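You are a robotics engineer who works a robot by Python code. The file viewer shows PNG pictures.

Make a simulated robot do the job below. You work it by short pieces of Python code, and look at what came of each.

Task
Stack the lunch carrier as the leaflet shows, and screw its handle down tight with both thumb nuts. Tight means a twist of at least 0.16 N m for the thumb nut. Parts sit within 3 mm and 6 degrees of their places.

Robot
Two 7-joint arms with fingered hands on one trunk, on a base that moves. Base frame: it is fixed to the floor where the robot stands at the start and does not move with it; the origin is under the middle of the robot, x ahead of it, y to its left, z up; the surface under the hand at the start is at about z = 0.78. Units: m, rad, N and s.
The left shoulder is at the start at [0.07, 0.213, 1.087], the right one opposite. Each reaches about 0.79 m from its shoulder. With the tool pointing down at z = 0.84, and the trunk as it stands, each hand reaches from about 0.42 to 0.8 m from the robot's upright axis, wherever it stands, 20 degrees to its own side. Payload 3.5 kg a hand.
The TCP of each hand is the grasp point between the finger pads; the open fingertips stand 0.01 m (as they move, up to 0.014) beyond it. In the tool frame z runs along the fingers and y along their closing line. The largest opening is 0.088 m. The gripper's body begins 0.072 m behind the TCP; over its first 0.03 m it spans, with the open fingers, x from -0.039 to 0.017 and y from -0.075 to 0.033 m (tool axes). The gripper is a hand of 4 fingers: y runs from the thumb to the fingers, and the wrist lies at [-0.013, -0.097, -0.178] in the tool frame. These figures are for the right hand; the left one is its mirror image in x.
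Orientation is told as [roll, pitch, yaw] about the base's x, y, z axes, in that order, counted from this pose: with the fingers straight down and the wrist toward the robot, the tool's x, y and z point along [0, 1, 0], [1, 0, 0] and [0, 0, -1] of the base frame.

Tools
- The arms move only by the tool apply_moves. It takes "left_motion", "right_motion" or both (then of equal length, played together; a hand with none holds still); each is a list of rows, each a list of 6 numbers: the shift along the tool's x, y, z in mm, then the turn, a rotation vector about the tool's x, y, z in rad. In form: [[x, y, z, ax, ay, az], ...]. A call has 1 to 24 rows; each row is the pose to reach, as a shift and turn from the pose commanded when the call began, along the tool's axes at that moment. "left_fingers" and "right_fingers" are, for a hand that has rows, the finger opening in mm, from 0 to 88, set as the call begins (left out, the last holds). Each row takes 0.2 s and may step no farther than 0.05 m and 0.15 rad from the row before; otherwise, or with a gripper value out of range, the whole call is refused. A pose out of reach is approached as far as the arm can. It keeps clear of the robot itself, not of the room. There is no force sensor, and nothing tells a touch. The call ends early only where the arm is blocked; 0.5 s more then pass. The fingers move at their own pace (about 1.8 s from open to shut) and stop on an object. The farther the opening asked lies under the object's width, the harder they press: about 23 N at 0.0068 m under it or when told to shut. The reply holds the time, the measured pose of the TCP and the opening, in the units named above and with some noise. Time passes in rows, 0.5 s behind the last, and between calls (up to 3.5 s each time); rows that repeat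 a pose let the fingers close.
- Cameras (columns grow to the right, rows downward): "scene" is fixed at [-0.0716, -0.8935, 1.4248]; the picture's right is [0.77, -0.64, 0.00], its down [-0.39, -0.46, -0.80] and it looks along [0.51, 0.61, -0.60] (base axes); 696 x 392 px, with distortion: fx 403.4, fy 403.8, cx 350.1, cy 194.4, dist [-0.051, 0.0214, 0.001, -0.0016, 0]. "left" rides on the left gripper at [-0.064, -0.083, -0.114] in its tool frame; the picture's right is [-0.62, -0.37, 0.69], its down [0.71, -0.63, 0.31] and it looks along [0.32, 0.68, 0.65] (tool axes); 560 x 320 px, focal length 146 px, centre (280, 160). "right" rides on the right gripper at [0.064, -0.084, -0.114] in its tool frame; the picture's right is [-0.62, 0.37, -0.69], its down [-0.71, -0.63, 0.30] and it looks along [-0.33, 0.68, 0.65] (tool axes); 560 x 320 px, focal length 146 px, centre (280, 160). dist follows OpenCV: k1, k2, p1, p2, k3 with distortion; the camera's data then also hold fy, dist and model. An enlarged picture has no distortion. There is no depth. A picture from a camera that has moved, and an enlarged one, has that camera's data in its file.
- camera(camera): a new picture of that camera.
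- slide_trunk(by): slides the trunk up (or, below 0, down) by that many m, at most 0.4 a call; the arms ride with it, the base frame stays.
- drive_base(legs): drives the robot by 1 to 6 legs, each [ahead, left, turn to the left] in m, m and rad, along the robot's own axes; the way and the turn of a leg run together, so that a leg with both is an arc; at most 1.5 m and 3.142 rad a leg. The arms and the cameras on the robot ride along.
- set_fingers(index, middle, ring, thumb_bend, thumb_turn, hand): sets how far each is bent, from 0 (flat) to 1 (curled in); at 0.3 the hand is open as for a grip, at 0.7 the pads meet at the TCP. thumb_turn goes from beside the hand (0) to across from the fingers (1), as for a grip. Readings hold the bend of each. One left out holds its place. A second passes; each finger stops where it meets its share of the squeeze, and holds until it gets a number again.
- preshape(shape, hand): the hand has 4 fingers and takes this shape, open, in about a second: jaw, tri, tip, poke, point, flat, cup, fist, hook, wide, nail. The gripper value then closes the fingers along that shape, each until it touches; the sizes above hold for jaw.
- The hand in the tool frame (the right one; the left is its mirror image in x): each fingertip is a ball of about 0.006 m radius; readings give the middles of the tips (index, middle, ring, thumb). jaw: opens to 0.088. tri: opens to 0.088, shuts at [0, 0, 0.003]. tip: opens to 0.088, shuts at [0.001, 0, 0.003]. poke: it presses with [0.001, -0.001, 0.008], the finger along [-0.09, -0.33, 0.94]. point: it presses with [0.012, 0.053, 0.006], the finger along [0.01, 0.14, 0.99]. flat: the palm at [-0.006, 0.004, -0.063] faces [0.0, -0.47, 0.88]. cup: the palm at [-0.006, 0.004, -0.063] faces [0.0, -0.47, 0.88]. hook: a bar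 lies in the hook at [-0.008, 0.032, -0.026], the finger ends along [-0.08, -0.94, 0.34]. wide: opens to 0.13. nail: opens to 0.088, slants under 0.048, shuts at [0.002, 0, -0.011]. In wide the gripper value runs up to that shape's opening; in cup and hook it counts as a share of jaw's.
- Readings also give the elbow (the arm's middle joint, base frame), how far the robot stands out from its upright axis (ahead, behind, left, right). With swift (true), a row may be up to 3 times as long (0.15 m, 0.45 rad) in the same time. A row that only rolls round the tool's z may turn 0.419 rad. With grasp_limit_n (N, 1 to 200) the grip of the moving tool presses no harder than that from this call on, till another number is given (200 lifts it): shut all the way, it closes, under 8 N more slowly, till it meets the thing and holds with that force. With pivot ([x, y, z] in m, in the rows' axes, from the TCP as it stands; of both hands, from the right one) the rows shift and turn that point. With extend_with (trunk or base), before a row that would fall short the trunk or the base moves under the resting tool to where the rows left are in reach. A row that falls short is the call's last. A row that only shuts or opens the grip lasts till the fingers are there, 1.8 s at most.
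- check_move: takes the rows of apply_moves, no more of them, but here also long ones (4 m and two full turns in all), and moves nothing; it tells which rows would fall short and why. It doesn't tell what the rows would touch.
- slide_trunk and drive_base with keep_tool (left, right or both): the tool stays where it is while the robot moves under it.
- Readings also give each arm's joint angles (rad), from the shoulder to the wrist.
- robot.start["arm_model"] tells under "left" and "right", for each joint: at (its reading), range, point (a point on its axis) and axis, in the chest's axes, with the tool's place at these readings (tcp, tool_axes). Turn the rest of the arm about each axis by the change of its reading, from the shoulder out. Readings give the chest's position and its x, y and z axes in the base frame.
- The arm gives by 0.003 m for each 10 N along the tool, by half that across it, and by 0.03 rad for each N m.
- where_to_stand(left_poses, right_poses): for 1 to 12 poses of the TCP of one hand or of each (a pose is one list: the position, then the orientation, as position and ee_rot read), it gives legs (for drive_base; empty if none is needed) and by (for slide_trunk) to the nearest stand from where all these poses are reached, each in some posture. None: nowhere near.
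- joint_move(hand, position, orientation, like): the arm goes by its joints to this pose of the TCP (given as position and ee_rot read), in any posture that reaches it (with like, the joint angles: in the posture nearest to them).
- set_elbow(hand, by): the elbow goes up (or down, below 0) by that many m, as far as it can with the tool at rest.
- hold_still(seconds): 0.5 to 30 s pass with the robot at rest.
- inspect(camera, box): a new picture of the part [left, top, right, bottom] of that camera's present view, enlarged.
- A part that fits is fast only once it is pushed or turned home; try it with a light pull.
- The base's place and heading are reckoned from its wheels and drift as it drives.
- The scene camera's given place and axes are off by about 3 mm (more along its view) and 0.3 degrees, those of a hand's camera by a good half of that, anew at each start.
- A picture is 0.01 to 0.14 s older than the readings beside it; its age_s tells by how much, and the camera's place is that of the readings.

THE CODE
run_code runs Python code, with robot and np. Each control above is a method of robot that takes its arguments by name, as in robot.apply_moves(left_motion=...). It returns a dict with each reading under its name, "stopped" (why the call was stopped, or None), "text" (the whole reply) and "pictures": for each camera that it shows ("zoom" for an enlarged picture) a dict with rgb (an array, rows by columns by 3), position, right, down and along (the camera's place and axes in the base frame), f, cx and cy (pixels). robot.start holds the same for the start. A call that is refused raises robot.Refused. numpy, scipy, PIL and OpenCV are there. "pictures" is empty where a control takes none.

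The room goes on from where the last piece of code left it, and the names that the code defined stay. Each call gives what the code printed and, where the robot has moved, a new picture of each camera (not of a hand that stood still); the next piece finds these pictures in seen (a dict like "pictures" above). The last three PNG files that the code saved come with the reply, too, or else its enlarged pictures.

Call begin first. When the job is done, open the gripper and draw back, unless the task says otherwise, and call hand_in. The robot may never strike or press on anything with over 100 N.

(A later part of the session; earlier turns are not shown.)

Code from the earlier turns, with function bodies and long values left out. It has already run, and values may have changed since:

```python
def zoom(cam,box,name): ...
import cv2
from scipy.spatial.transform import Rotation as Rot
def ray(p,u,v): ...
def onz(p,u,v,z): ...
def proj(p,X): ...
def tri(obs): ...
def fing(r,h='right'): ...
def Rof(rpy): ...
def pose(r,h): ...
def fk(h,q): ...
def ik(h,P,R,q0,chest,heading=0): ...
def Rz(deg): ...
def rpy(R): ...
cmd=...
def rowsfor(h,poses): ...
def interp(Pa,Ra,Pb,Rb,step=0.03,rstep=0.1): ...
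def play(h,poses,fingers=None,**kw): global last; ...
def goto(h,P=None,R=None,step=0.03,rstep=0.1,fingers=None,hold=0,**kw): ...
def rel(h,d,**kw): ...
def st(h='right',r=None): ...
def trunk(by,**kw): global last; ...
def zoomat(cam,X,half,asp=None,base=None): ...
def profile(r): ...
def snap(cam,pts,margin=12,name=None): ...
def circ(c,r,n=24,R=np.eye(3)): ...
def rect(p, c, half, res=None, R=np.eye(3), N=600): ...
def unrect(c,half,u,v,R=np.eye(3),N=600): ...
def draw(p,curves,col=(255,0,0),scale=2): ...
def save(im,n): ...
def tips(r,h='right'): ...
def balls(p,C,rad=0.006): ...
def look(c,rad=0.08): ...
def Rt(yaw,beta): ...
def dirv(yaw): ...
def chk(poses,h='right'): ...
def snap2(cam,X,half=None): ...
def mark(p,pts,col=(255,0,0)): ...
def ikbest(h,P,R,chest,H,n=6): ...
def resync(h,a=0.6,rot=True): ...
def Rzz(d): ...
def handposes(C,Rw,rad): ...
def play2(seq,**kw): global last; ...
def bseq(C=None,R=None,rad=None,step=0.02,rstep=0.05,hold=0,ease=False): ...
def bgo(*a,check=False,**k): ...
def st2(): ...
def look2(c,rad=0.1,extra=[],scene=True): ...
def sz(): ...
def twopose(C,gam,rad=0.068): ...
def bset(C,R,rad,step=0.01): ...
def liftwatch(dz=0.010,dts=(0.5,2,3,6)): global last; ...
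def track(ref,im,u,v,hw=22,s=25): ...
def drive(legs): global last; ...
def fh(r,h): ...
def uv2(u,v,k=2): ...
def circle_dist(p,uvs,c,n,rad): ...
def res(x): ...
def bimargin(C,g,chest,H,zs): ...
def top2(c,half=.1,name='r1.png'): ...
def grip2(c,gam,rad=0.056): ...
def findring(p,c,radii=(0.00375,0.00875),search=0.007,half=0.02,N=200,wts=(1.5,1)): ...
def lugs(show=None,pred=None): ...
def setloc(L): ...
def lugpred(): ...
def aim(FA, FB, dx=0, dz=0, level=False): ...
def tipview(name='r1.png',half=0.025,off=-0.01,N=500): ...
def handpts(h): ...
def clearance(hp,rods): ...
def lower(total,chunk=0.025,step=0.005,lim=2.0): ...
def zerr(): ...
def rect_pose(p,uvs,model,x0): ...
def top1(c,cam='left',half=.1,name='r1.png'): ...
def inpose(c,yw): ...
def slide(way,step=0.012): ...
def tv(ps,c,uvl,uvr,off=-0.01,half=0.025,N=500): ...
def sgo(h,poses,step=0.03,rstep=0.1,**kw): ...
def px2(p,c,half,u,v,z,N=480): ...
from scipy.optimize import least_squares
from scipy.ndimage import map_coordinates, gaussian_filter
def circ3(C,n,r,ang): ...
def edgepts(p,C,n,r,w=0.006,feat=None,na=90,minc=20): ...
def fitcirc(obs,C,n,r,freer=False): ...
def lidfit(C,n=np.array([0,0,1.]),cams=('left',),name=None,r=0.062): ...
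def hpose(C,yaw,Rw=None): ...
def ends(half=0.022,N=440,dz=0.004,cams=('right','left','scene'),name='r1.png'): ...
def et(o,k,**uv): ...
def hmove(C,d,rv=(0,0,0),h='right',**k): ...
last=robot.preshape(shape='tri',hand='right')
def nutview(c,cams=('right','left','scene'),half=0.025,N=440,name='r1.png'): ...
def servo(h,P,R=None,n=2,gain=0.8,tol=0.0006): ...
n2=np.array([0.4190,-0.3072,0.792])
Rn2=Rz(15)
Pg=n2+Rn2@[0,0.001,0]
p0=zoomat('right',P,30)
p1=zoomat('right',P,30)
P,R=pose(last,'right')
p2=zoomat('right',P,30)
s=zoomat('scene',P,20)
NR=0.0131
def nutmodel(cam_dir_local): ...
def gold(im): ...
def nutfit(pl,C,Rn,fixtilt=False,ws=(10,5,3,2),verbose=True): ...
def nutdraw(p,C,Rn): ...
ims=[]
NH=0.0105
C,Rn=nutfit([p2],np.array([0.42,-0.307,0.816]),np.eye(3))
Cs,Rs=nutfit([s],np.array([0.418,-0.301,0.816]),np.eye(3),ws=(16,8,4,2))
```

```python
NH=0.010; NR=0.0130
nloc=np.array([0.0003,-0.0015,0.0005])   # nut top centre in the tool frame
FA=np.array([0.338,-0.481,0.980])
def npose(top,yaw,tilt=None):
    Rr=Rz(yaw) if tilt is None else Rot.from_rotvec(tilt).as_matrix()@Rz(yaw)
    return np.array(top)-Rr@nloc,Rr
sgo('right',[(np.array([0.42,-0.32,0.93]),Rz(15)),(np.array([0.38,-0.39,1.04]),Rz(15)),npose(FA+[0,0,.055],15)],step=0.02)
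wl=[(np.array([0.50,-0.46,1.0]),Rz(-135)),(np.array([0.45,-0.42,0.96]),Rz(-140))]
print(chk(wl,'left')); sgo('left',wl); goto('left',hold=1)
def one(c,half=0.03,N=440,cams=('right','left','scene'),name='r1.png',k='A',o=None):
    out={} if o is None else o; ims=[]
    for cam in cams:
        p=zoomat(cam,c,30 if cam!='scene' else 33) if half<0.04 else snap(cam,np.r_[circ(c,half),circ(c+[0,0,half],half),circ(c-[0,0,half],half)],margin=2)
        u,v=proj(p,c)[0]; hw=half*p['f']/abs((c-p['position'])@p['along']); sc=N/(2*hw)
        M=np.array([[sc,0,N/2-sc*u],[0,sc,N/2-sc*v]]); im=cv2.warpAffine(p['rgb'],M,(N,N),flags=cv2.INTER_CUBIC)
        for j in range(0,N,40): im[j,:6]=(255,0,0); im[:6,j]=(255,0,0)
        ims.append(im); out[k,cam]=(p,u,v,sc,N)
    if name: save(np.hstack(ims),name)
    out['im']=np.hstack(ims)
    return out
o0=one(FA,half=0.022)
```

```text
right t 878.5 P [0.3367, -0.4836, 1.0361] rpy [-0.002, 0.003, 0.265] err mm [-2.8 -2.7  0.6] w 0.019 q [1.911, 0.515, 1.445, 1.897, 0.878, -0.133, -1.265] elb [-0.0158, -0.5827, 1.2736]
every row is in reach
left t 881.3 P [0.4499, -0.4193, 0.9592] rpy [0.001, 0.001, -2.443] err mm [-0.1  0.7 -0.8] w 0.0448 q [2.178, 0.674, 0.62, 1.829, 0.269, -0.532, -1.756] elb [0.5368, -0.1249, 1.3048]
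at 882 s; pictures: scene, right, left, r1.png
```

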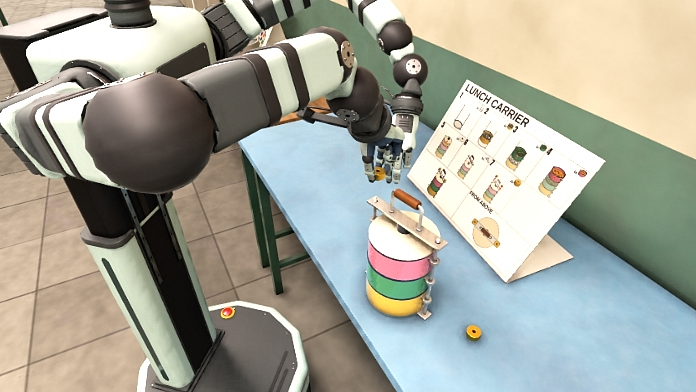

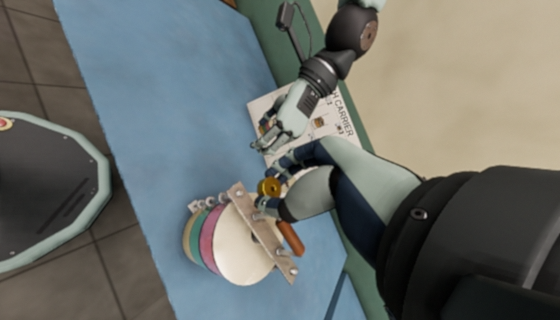

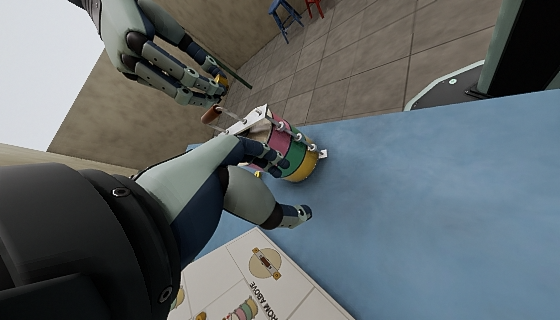

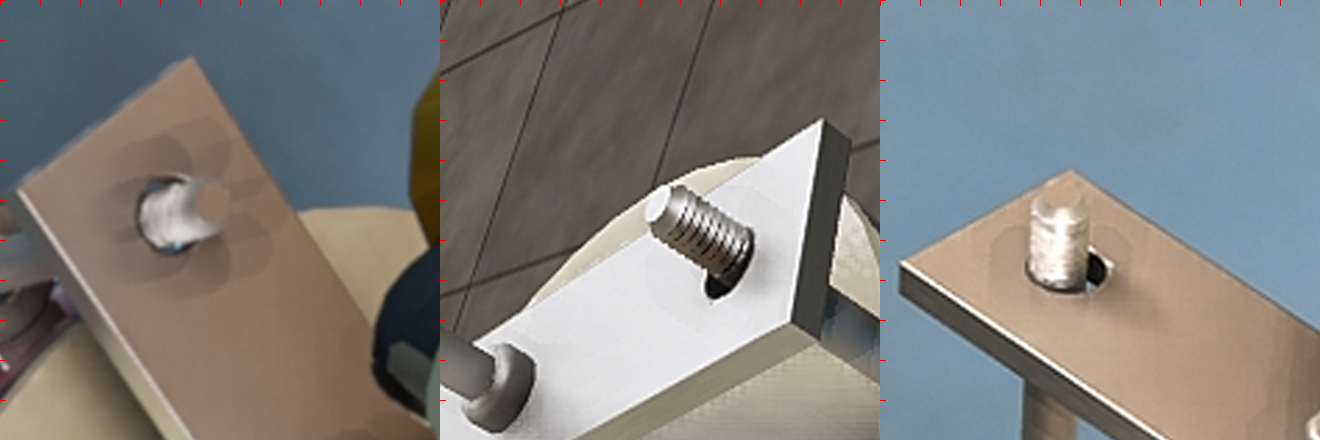

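```python
tipA=et(o0,'A',left=(657,204),scene=(1060,205)); print(tipA, et(o0,'A',left=(657,204),right=(211,205)),et(o0,'A',scene=(1060,205),right=(211,205)))
FA=np.array([0.3375,-0.4795,0.980])
Pn,Rn_=npose(FA+[0,0,.016],15)
goto('right',Pn+[0.002,0.002,0.014],Rn_,step=0.008,hold=1); servo('right',Pn+[0,0,.014])
ob=one(FA+[0,-0.02,0.035],half=0.06,name='r2.png')
goto('right',cmd['right'][0]-[0,0,.014],step=0.004,hold=2); st('right')
o1=one(FA+[0,0,.008],half=0.022)
```

```text
(array([ 0.3365, -0.4788,  0.9813]), [array([ 2.9, -4.3]), array([ 4.7, -0.1])]) (array([ 0.3376, -0.4792,  0.9814]), [array([ 1.2, -0.6]), array([1.5, 0.2])]) (array([ 0.3359, -0.4784,  0.9821]), [array([ 2.5, -1.8]), array([-3.8,  1.3])])
servo right [-1.1  0.3  0. ]
right t 885.6 P [0.3393, -0.4797, 0.9965] rpy [-0.002, 0.003, 0.265] err mm [-1.5 -2.7  1.9] w 0.0188 q [1.836, 0.504, 1.386, 1.909, 0.812, -0.042, -1.3] elb [-0.0094, -0.5885, 1.2586]
at 886 s; pictures: scene, right, r2.png, r1.png
```

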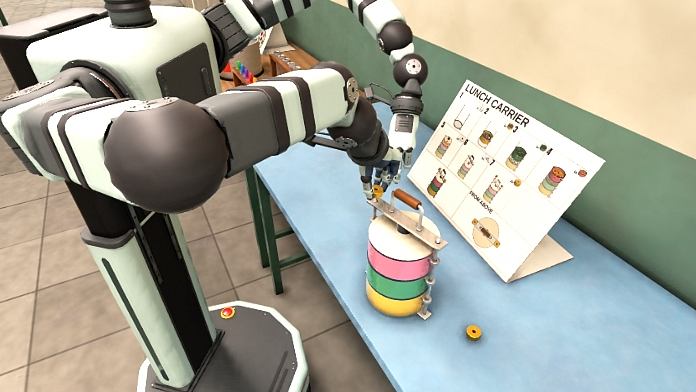

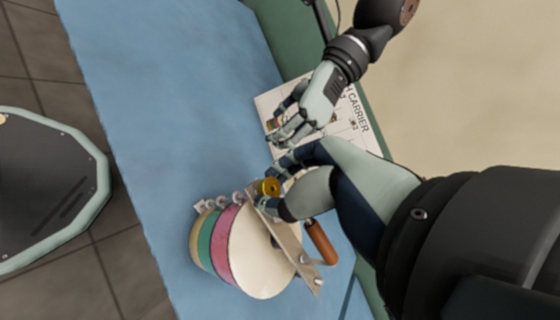

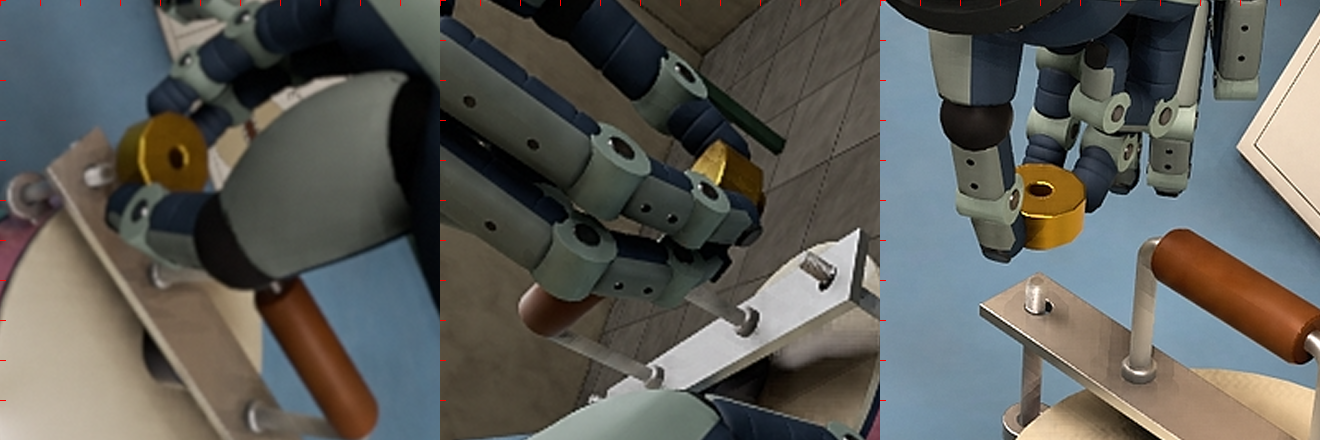

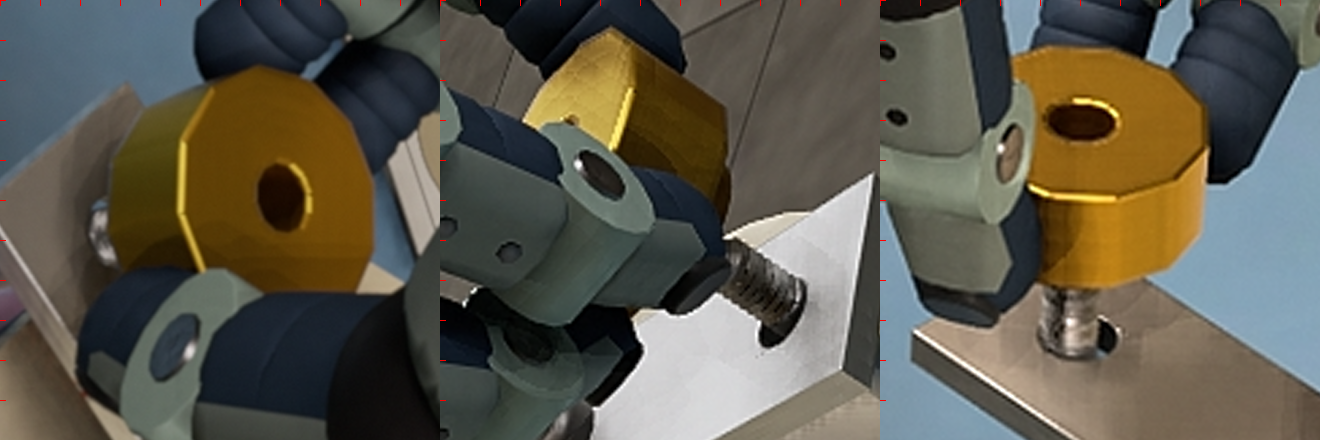

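```python
def raw(o,k,cam,ab):
    p,u,v,sc,N=o[k,cam]; return p,np.array([u+(ab[0]%N-N/2)/sc,v+(ab[1]%N-N/2)/sc])
def reltri(o,k,tgt,ref,Xs):
    obs=[]
    for cam in tgt:
        p,a=raw(o,k,cam,tgt[cam]); _,b=raw(o,k,cam,ref[cam]); obs.append((p,*(a-(b-proj(p,Xs[cam])[0]))))
    return tri(obs)
cf=et(o0,'A',right=(191,56),left=(792,321),scene=(1072,169)); cn=et(o0,'A',right=(20,193),left=(823,119),scene=(900,262)); print(cf,cn,np.linalg.norm(cf[0]-cn[0]))
cf=cf[0]; cn=cn[0]
T0=reltri(o0,'A',dict(right=(211,205),scene=(1060,205),left=(657,204)),dict(right=(191,56),scene=(900,262),left=(823,119)),dict(right=cf,scene=cn,left=cn)); print(T0)
N1=reltri(o1,'A',dict(right=(284,196),scene=(1084,118)),dict(right=(128,84),scene=(913,332)),dict(right=cf,scene=cn)); print(N1, N1[0]-T0[0])
pr,pl_,ps_=[o1['A',c][0] for c in ('right','left','scene')]
P,R=pose(last,'right')
for p in (pr,pl_,ps_): C,Rn=nutfit([p],P+R@nloc,Rzz(2),ws=(14,8,4,2))
save(np.vstack([cv2.resize(nutdraw(p,*nutfit([p],P+R@nloc,Rzz(2),ws=(14,8,4,2),verbose=False)),(696,398)) for p in (pr,pl_,ps_)]),'r1.png')
```

```text
(array([ 0.3499, -0.4666,  0.972 ]), [array([-1.4, -1.2]), array([ 1.2, -3.7]), array([4.4, 0.5])]) (array([ 0.3259, -0.4673,  0.9722]), [array([-2.7, -1.4]), array([ 0.8, -3.9]), array([5.2, 0.8])]) 0.024009068836801928
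(array([ 0.3368, -0.4788,  0.9815]), [array([0. , 1.8]), array([ 0.4, -1.6]), array([1.5, 0.3])])
(array([ 0.3372, -0.4787,  0.9999]), [array([ 1.4, -0.7]), array([-0.5,  0.9])]) [0.0004 0.0001 0.0184]
nut top [ 0.3367 -0.4787  0.9986] axis [ 0.    -0.07   0.998] phase 3.3 res 0.033 [19]
Traceback (most recent call last):
  File "code157", line 14, in <module>
    for p in (pr,pl_,ps_): C,Rn=nutfit([p],P+R@nloc,Rzz(2),ws=(14,8,4,2))
                                ~~~~~~^^^^^^^^^^^^^^^^^^^^^^^^^^^^^^^^^^^
  File "code153", line 30, in nutfit
    s=least_squares(res,np.zeros(6),loss='cauchy',f_scale=0.12,x_scale=[.001]*3+[.05]*3)
  File "code153", line 29, in res
    return np.concatenate([((proj(p,C+x[:3]+X@Rr.T)-tg)*nn).sum(1)/sc*0.2 for p,X,tg,nn,sc in data]+[x[3:5]*0.5])
                             ~~~~~~~~~~~~~~~~~~~~~~^~~
ValueError: operands could not be broadcast together with shapes (0,2) (0,)
at 886 s; pictures: none, as the robot has not moved
```

```python
Cs,Rs=nutfit([ps_],P+R@nloc+[-0.003,0.003,0],Rzz(2),ws=(14,8,4,2))
Cr,Rr_=nutfit([pr],P+R@nloc,Rzz(2),ws=(14,8,4,2))
def big(p,C,Rn,N=600,half=0.02):
    u,v=proj(p,C-Rn[:,2]*NH/2)[0]; hw=half*p['f']/abs((C-p['position'])@p['along']); sc=N/(2*hw)
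    M=np.array([[sc,0,N/2-sc*u],[0,sc,N/2-sc*v]]); im=cv2.warpAffine(p['rgb'],M,(N,N),flags=cv2.INTER_CUBIC)
    a=np.linspace(0,2*np.pi,13); V=np.c_[NR*np.cos(a),NR*np.sin(a),0*a]
    for W in (V,V-[0,0,NH],V*0.0033/NR,[[0,0,0]]):
        for q in proj(p,C+np.array(W)@Rn.T): cv2.circle(im,tuple(np.round((q*sc+M[:,2])*16).astype(int)),32,(255,0,0),-1,cv2.LINE_AA,4)
    return im
save(np.hstack([big(pr,Cr,Rr_),big(ps_,Cs,Rs)]),'r1.png')
```

```text
nut top [ 0.3497 -0.4615  0.981 ] axis [0.157 0.21  0.965] phase 12.1 res 0.013 [8]
nut top [ 0.3367 -0.4787  0.9986] axis [ 0.    -0.07   0.998] phase 3.3 res 0.033 [19]
at 886 s; pictures: r1.png
```

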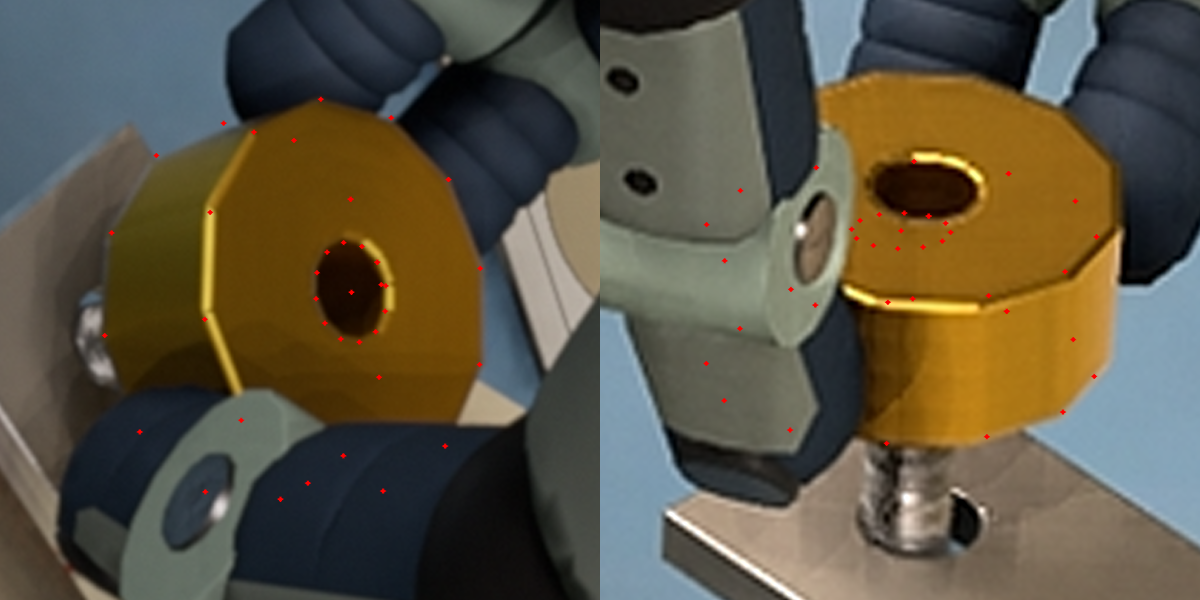

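```python
def unbig(p,C,Rn,ab,N=600,half=0.02):
    u,v=proj(p,C-Rn[:,2]*NH/2)[0]; hw=half*p['f']/abs((C-p['position'])@p['along']); sc=N/(2*hw)
    ab=np.array(ab,float)%N; return np.array([u,v])+(ab-N/2)/sc
def vfit(p,top,bot,bore,C,Rn):
    a=np.arange(12)*np.pi/6; V=np.c_[NR*np.cos(a),NR*np.sin(a),0*a]
    o_,d_=ray(p,*bore); C=o_+d_*((C-o_)@d_)
    for it in range(3):
        X=[np.zeros(3)]
        for uvs,W in ((top,V),(bot,V-[0,0,NH])):
            q=proj(p,C+W@Rn.T)
            for uv in uvs: X.append(W[np.argmin(np.linalg.norm(q-uv,axis=1))])
        X=np.array(X); U=np.r_[[bore],top,bot]
        s=least_squares(lambda x:(proj(p,C+x[:3]+X@(Rot.from_rotvec(x[3:]).as_matrix()@Rn).T)-U).ravel(),np.zeros(6),x_scale=[.001]*3+[.05]*3)
        C=C+s.x[:3]; Rn=Rot.from_rotvec(s.x[3:]).as_matrix()@Rn
    print('nut top',C,'axis',Rn[:,2].round(3),'phase %.1f'%(np.degrees(np.arctan2(Rn[1,0],Rn[0,0]))%30),'res',np.abs(s.fun).max().round(2)); return C,Rn
u=lambda ab: unbig(ps_,Cs,Rs,ab)
vfit(ps_,u([(1119,226),(1071,280),(982,307),(885,304),(1112,160),(1057,100),(968,74),(878,72)]),u([(1110,357),(1063,412),(980,440),(885,443)]),u((927,186)),N1[0],Rzz(3))
u=lambda ab: unbig(pr,Cr,Rr_,ab)
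vfit(pr,u([(321,99),(254,131),(210,210),(207,313),(390,120),(449,180),(482,268),(479,366)]),u([(156,158),(111,234),(104,335)]),u((355,288)),N1[0],Rzz(3))
```

```text
nut top [ 0.3376 -0.4761  0.9981] axis [-0.006 -0.021  1.   ] phase 4.5 res 2.55
nut top [ 0.3368 -0.4787  0.9987] axis [ 0.018 -0.048  0.999] phase 2.6 res 0.92
at 886 s; pictures: none, as the robot has not moved
```

```python
P,R=cmd['right']; hmove(P+R@nloc,(-0.3,0,-1),(-1.7,0,0))
hmove(P,(0,0,-5),step=0.002,hold=2); st('right')
o1=one(FA+[0,0,.005],half=0.022)
```

```text
right t 887.4 P [0.3386, -0.4777, 0.9907] rpy [-0.024, 0.008, 0.265] err mm [-1.9 -0.7  2.1] w 0.0192 q [1.81, 0.501, 1.4, 1.925, 0.829, 0.003, -1.312] elb [-0.0072, -0.5869, 1.2519]
at 887 s; pictures: scene, right, r1.png
```

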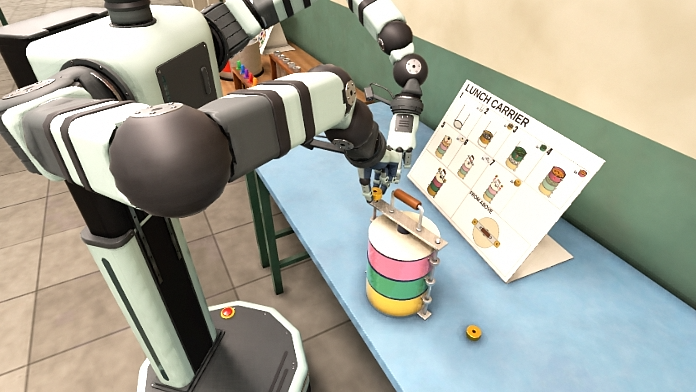

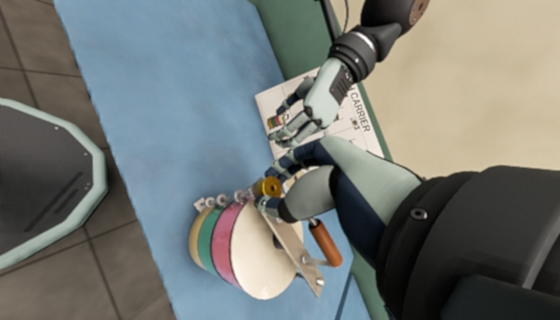

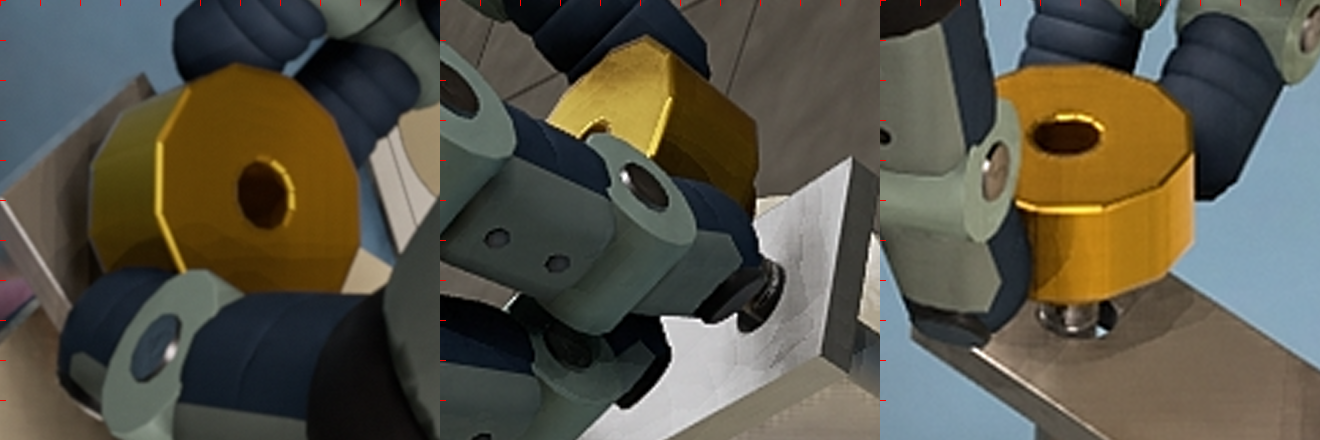

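```python
p_,b_=raw(o0,'A','scene',(1060,205)); soff=b_-proj(p_,T0[0])[0]; sf=p_['f']
def nutpos(o,k,r_bore,r_ref,Xref,s_bore):
    p,a=raw(o,k,'right',r_bore); _,b=raw(o,k,'right',r_ref); ps,c=raw(o,k,'scene',s_bore)
    return tri([(p,*(a-(b-proj(p,Xref)[0]))),(ps,*(c-soff*ps['f']/sf))])
N1=nutpos(o1,'A',(266,194),(140,73),cf,(1066,134)); print(N1,N1[0]-T0[0])
```

```text
(array([ 0.3363, -0.4777,  0.9954]), [array([ 0.2, -0.1]), array([0. , 0.2])]) [-0.0005  0.0011  0.014 ]
at 887 s; pictures: none, as the robot has not moved
```

```python
hmove(P,(0.5,-1.0,-1))
hmove(P,(0,0,-2.2),step=0.001,hold=2); st('right')
o1=one(FA+[0,0,.005],half=0.022)
```

```text
right t 889.1 P [0.3385, -0.4809, 0.9878] rpy [-0.025, 0.007, 0.267] err mm [-2.5 -2.9  2.4] w 0.0186 q [1.805, 0.503, 1.395, 1.918, 0.822, 0.003, -1.323] elb [-0.0043, -0.5907, 1.2517]
at 889 s; pictures: scene, r1.png
```

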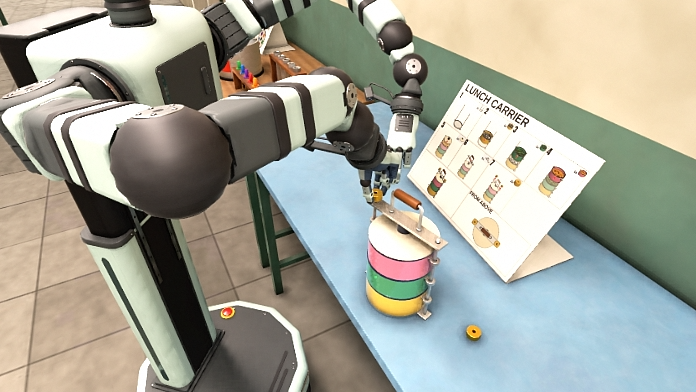

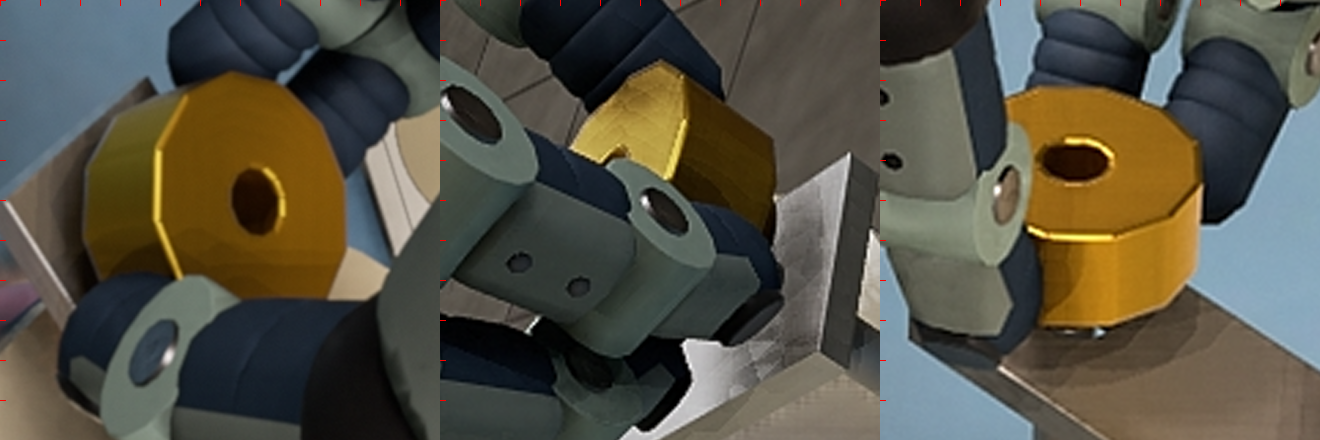

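```python
N1=nutpos(o1,'A',(258,201),(148,77),cf,(1077,160)); print(N1,N1[0]-T0[0])
d=(N1[0]-T0[0])*1000
hmove(P,(-0.7*d[0],-0.7*d[1],-0.5))
hmove(P,(0,0,-3.0),step=0.001,hold=2); st('right'); fing(last,'right')
o1=one(FA+[0,0,.005],half=0.022)
```

```text
(array([ 0.3374, -0.4783,  0.9919]), [array([ 0.7, -0.4]), array([-0.2,  0.5])]) [0.0006 0.0006 0.0105]
right t 890.5 P [0.3391, -0.4786, 0.9877] rpy [-0.027, 0.004, 0.267] err mm [-1.5 -0.2  5.8] w 0.0171 q [1.801, 0.503, 1.391, 1.915, 0.815, 0.007, -1.328] elb [-0.0084, -0.5926, 1.2491]
tri 0.0171 [0.63, 0.63, 1.0, 0.61, 1.0] [[0.0076, 0.0143, 0.0029], [-0.0072, 0.0136, 0.0025], [-0.0206, -0.0027, -0.0551], [0.0009, -0.0185, 0.0029]]
at 891 s; pictures: scene, r1.png
```

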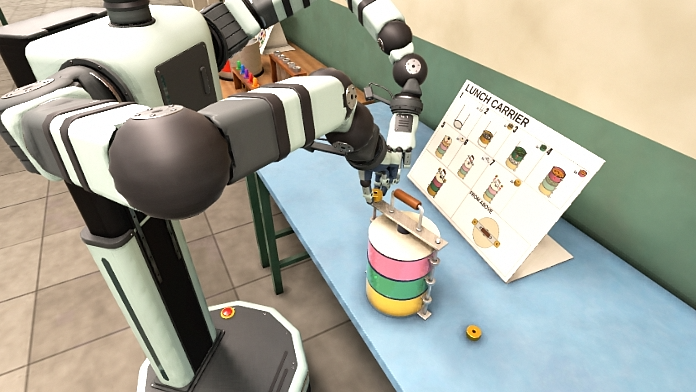

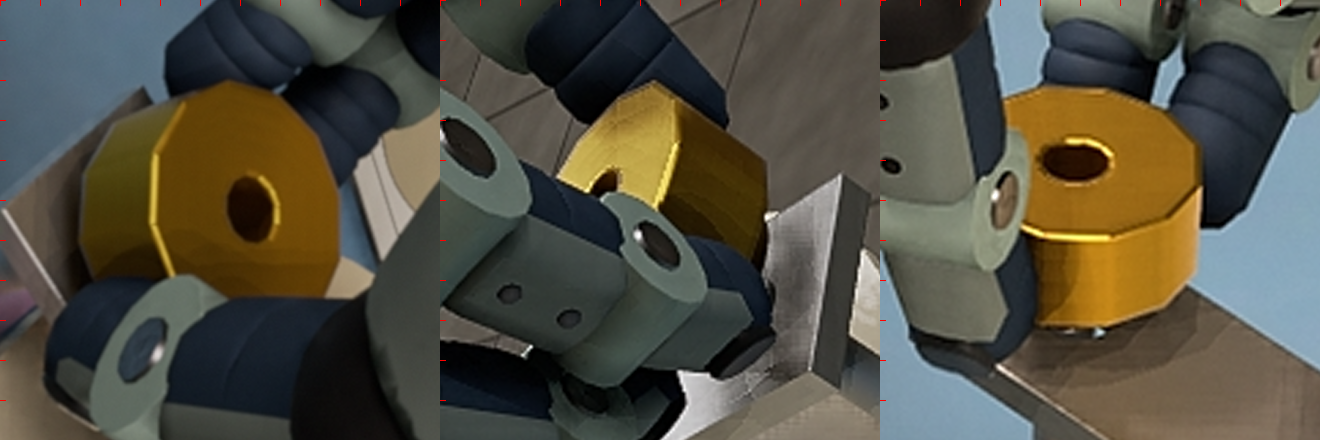

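```python
hmove(P,(0,0,1.8))
def turn(deg,h='right',step=6,dz=0,hold=0,**kw):
    P,R=cmd[h]; C=P+R@nloc; n=max(1,int(np.ceil(abs(deg)/step))); seq=[]
    for k in range(1,n+1):
        Rd=Rzz(deg*k/n); seq.append((C+Rd@(P-C)+[0,0,dz*k/n/1000],Rd@R))
    play(h,seq+[seq[-1]]*hold,**kw)
turn(-15,step=4); st('right'); oa=one(FA+[0,0,.005],half=0.022,name=None)
turn(-20,step=4); st('right'); fing(last,'right'); o1=one(FA+[0,0,.005],half=0.022,name=None)
save(np.vstack([oa['im'],o1['im']]),'r1.png')
ob=one(FA+[0,-0.02,0.025],half=0.06,name='r2.png')
```

```text
right t 892.1 P [0.3393, -0.4787, 0.9882] rpy [-0.024, 0.004, 0.004] err mm [-1.3  0.1  4.5] w 0.0178 q [1.829, 0.473, 1.388, 1.991, 0.888, 0.19, -1.014] elb [-0.0011, -0.5871, 1.2532]
right t 893.4 P [0.3392, -0.4806, 0.988] rpy [-0.026, 0.003, -0.345] err mm [-1.2 -1.3  4.3] w 0.0178 q [1.874, 0.358, 1.388, 2.032, 1.087, 0.358, -0.527] elb [0.0321, -0.5734, 1.2713]
tri 0.0178 [0.63, 0.63, 1.0, 0.6, 1.0] [[0.0069, 0.0132, 0.0028], [-0.0072, 0.0136, 0.0025], [-0.0206, -0.0027, -0.0551], [0.0002, -0.0183, 0.0025]]
at 893 s; pictures: scene, right, r1.png, r2.png
```

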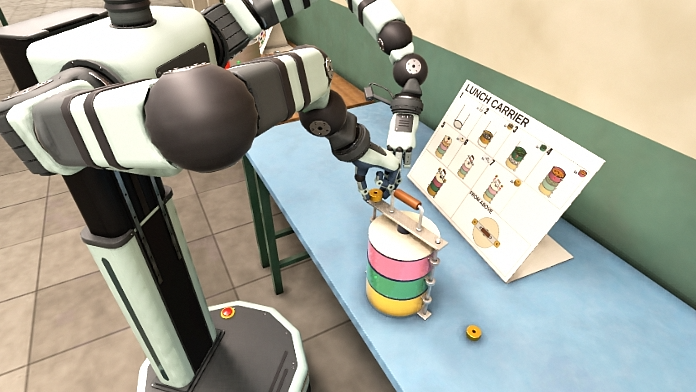

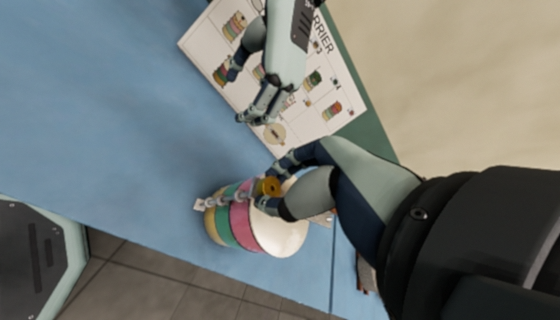

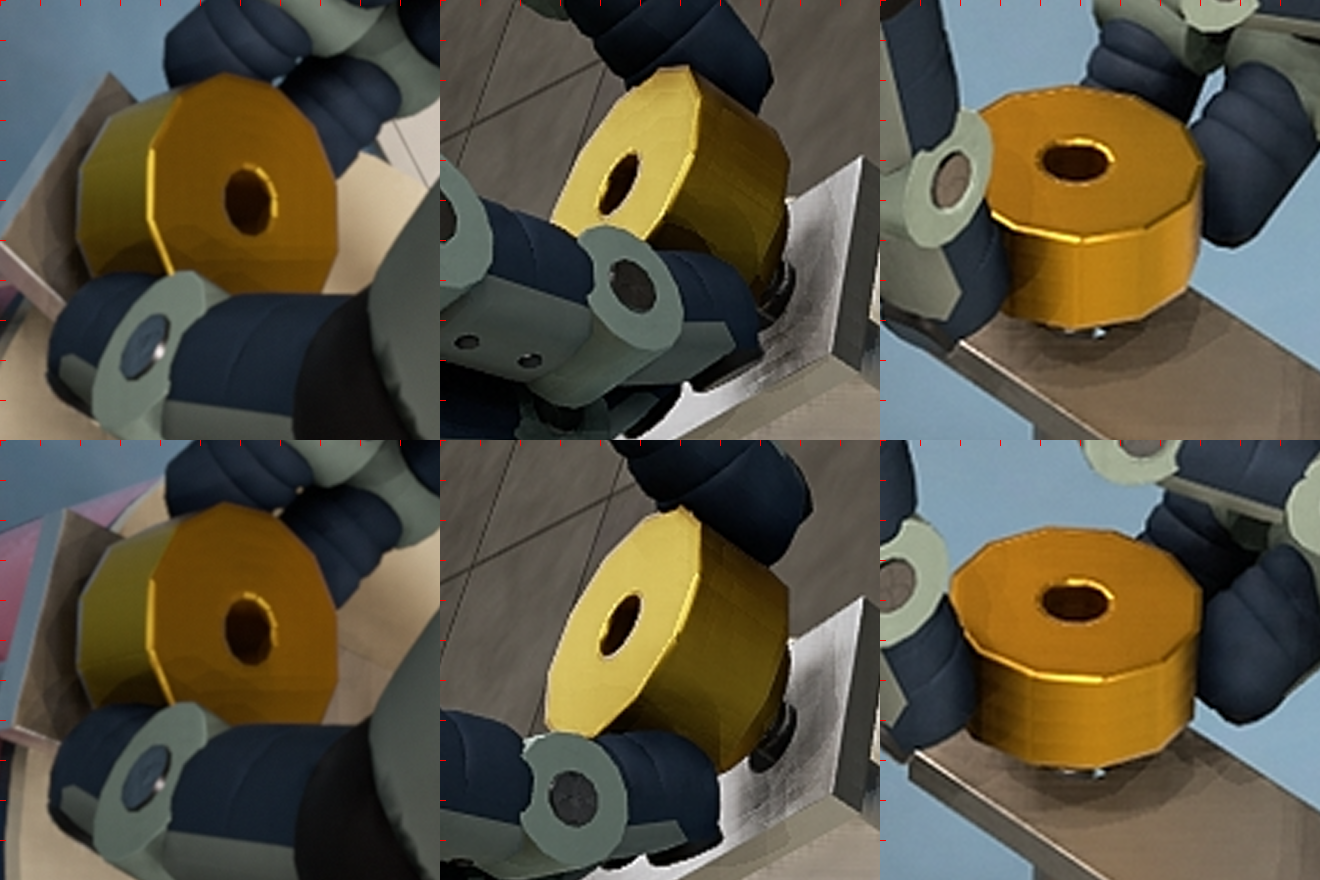

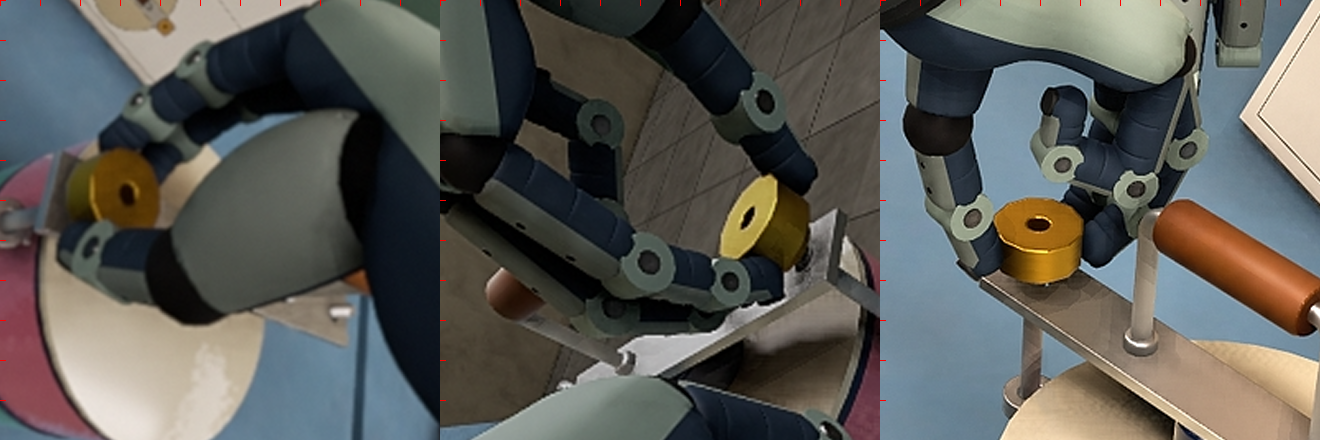

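```python
P,R=pose(last,'right')
p,a=raw(ob,'A','scene',(1135,188)); a=a-soff*p['f']/sf; o_,d_=ray(p,*a)
for xx in (-0.026,-0.029,-0.032):
    t=(xx-(o_-P)@R[:,0])/(d_@R[:,0]); print(xx,R.T@(o_+t*d_-P))
p,a=raw(ob,'A','scene',(1062,165)); a=a-soff*p['f']/sf; o_,d_=ray(p,*a); t=(-0.028-(o_-P)@R[:,0])/(d_@R[:,0]); print('DIP',R.T@(o_+t*d_-P))
hmove(P,(0,0,4.5),step=0.0015,hold=2); st('right'); fing(last,'right')
o2=one(FA+[0,0,.005],half=0.022,name=None); save(np.vstack([o1['im'],o2['im']]),'r1.png')
```

```text
-0.026 [-0.026   0.0129 -0.03  ]
-0.029 [-0.029   0.0114 -0.0323]
-0.032 [-0.032   0.0099 -0.0346]
DIP [-0.028  -0.0098 -0.0441]
right t 894.4 P [0.3379, -0.4798, 0.9883] rpy [-0.026, 0.009, -0.343] err mm [-2.5 -0.5  0.1] w 0.0176 q [1.881, 0.356, 1.389, 2.033, 1.093, 0.349, -0.52] elb [0.0301, -0.5731, 1.2719]
tri 0.0176 [0.63, 0.62, 1.0, 0.6, 1.0] [[0.0069, 0.0132, 0.0028], [-0.0072, 0.0136, 0.0025], [-0.0206, -0.0027, -0.0551], [0.0002, -0.0183, 0.0025]]
at 894 s; pictures: scene, r1.png
```

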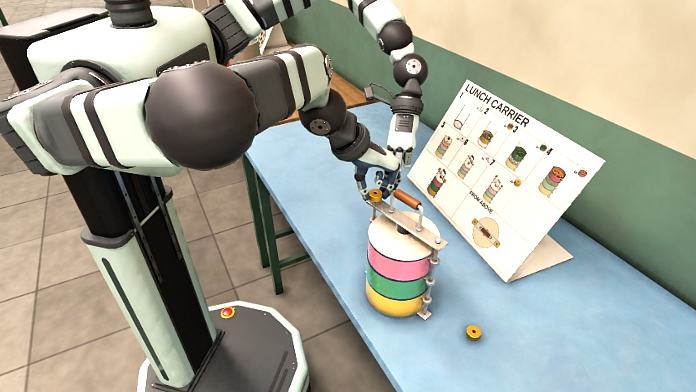

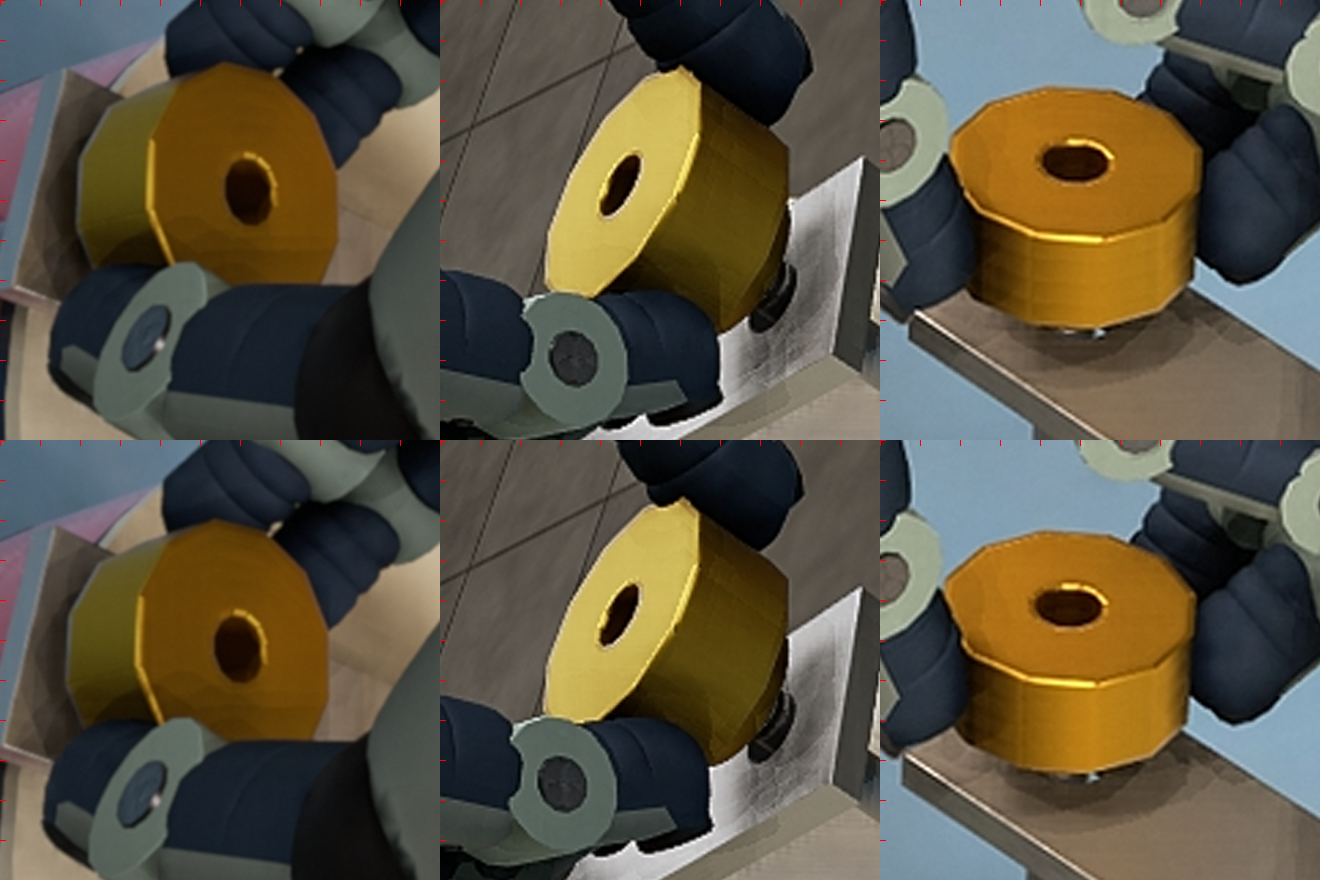

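```python
hmove(P,(0,0,-1.5))
goto('right',fingers=36,grasp_limit_n=8); fing(last,'right')
AX=np.array([0.3378,-0.479]); nl=np.array([0.0003,-0.0015,0])
def spose(yaw,z,corr):
    R=Rz(yaw); return np.array([AX[0]+corr[0],AX[1]+corr[1],z+corr[2]])-R@nl,R
def axerr(z):
    P,R=pose(last,'right'); return (P+R@nl-np.r_[AX,z])*1000
corr=np.array([0.002,0.001,-0.001]); zz=0.988
goto('right',*spose(-12,zz,corr),rstep=0.05,hold=1); print(-12,axerr(zz).round(1))
for y in (8,28,48,28,8,-12,18,48):
    goto('right',*spose(y,zz,corr),rstep=0.12); print(y,axerr(zz).round(1))
st('right')
ob=one(FA+[0,-0.02,0.025],half=0.06,name='r2.png'); o2=one(FA+[0,0,.005],half=0.022)
```

```text
tri 0.0355 [0.53, 0.54, 0.96, 0.54, 1.0] [[0.0066, 0.0243, 0.0032], [-0.007, 0.0235, 0.0032], [-0.0209, -0.0066, -0.0472], [-0.0004, -0.0247, 0.0031]]
-12 [-1.1 -2.4  0.6]
8 [-0.6 -0.7  0.5]
28 [-1.  -0.9 -0. ]
48 [-0.3 -0.5  0.2]
28 [-0.3 -1.1  0.7]
8 [-0.5 -0.6  1.1]
-12 [ 0.5 -1.3 -0.7]
18 [-0.1 -2.5 -0.7]
48 [-1.7 -2.9  1. ]
right t 906.0 P [0.3373, -0.481, 0.989] rpy [-0.003, -0.001, 0.844] err mm [-3.7 -3.9  2. ] w 0.0357 q [1.81, 0.421, 1.333, 1.648, 0.798, -0.496, -1.918] elb [0.0164, -0.5857, 1.2554]
at 906 s; pictures: scene, right, r2.png, r1.png
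```

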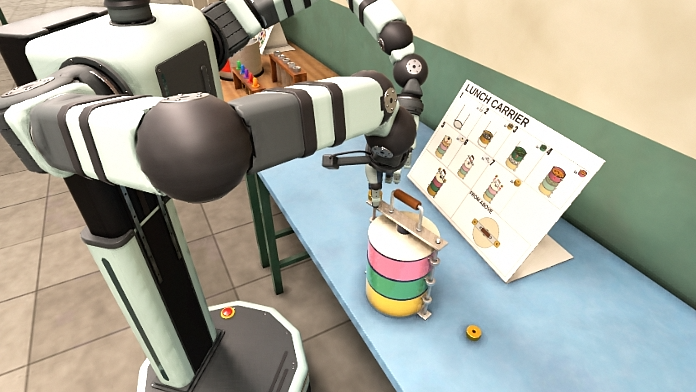

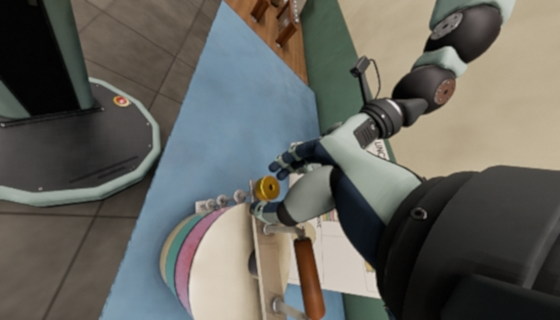

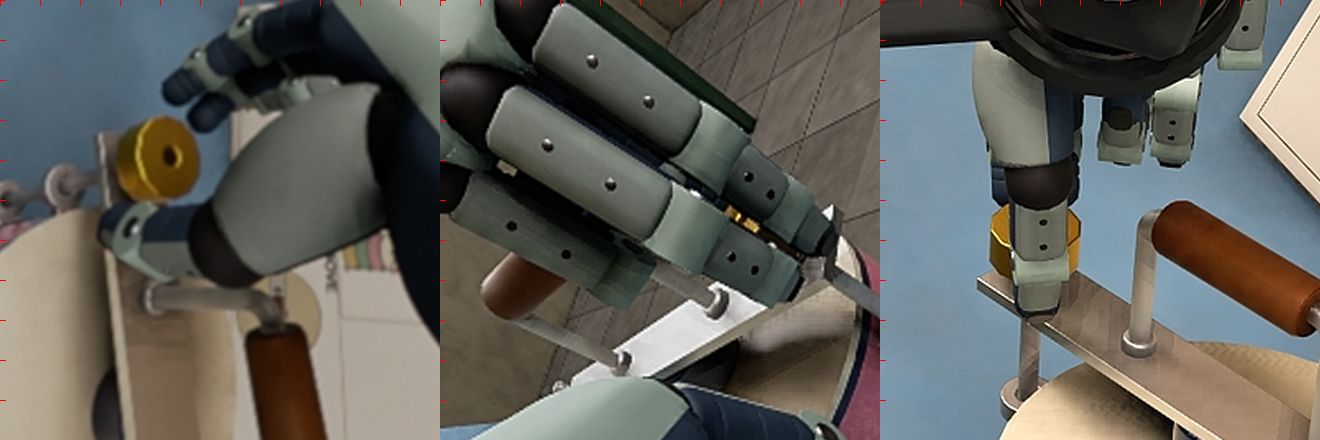

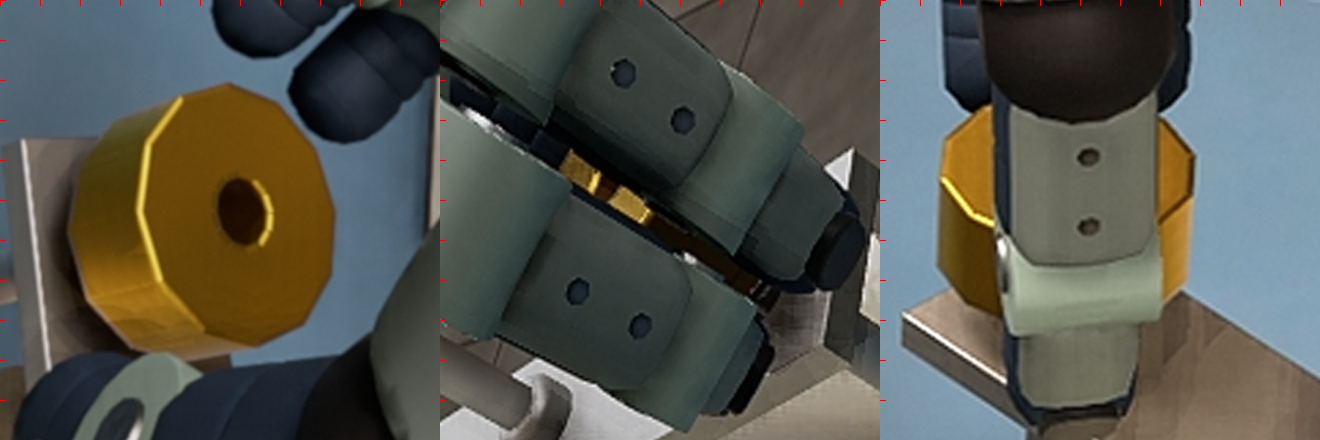

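```python
corr=np.array([0.0025,0.0024,-0.0012])
def arc(y0,y1,z0,z1,step=8):
    n=max(1,int(np.ceil(abs(y1-y0)/step))); return [spose(y0+(y1-y0)*k/n,z0+(z1-z0)*k/n,corr) for k in range(1,n+1)]
SBOX=[355,185,455,255]
def sview(): return robot.inspect(camera='scene',box=SBOX)['pictures']['zoom']
def stroke(y0,y1,dz,force=8,look=False,back=True,step=8):
    global zz
    goto('right',fingers=0,grasp_limit_n=force); t=np.array(last['right_fingertips']); e0=axerr(zz)
    if look: a=zoomat('right',np.r_[AX,zz],26)
    play('right',arc(y0,y1,zz,zz-dz,step)); zz-=dz; e1=axerr(zz); t1=np.array(last['right_fingertips']); yaw=np.degrees(last['right_ee_rot'][2])
    if look: b=zoomat('right',np.r_[AX,zz],26)
    print('t %.0f'%last['time'],'err',e0.round(1),e1.round(1),'yaw %.1f'%yaw,'tips y',(t[[0,1,3],1]*1000).round(1),(t1[[0,1,3],1]*1000).round(1))
    goto('right',fingers=36)
    if back: play('right',arc(y1,y0,zz,zz))
    if look: return a,b
goto('right',*spose(45,zz,corr))
s0=sview(); ims=[]
for i in range(3):
    a,b=stroke(45,-15,0.00017,look=True,back=i<2); ims.append(np.hstack([a['rgb'],b['rgb']]))
s1=sview(); save(np.vstack(ims),'r1.png'); save(np.vstack([s0['rgb'],s1['rgb']]),'r2.png')
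o2=one(FA+[0,0,.005],half=0.022,name='r3.png')
```

```text
t 910 err [ 0.7 -0.9  0.9] [-0.2 -2.   0.3] yaw -15.2 tips y [ 11.8  12.5 -21.1] [ 11.5  12.1 -20. ]
t 917 err [0.3 0.4 0.3] [ 0.6 -0.9  1.6] yaw -14.9 tips y [ 12.6  13.6 -20.9] [ 12.3  12.8 -19.4]
t 924 err [-0.1  1.2 -0.2] [ 1.  -1.2  0.1] yaw -15.0 tips y [ 11.4  11.3 -20.4] [ 11.4  11.7 -20.2]
at 925 s; pictures: scene, right, r1.png, r2.png, r3.png
```

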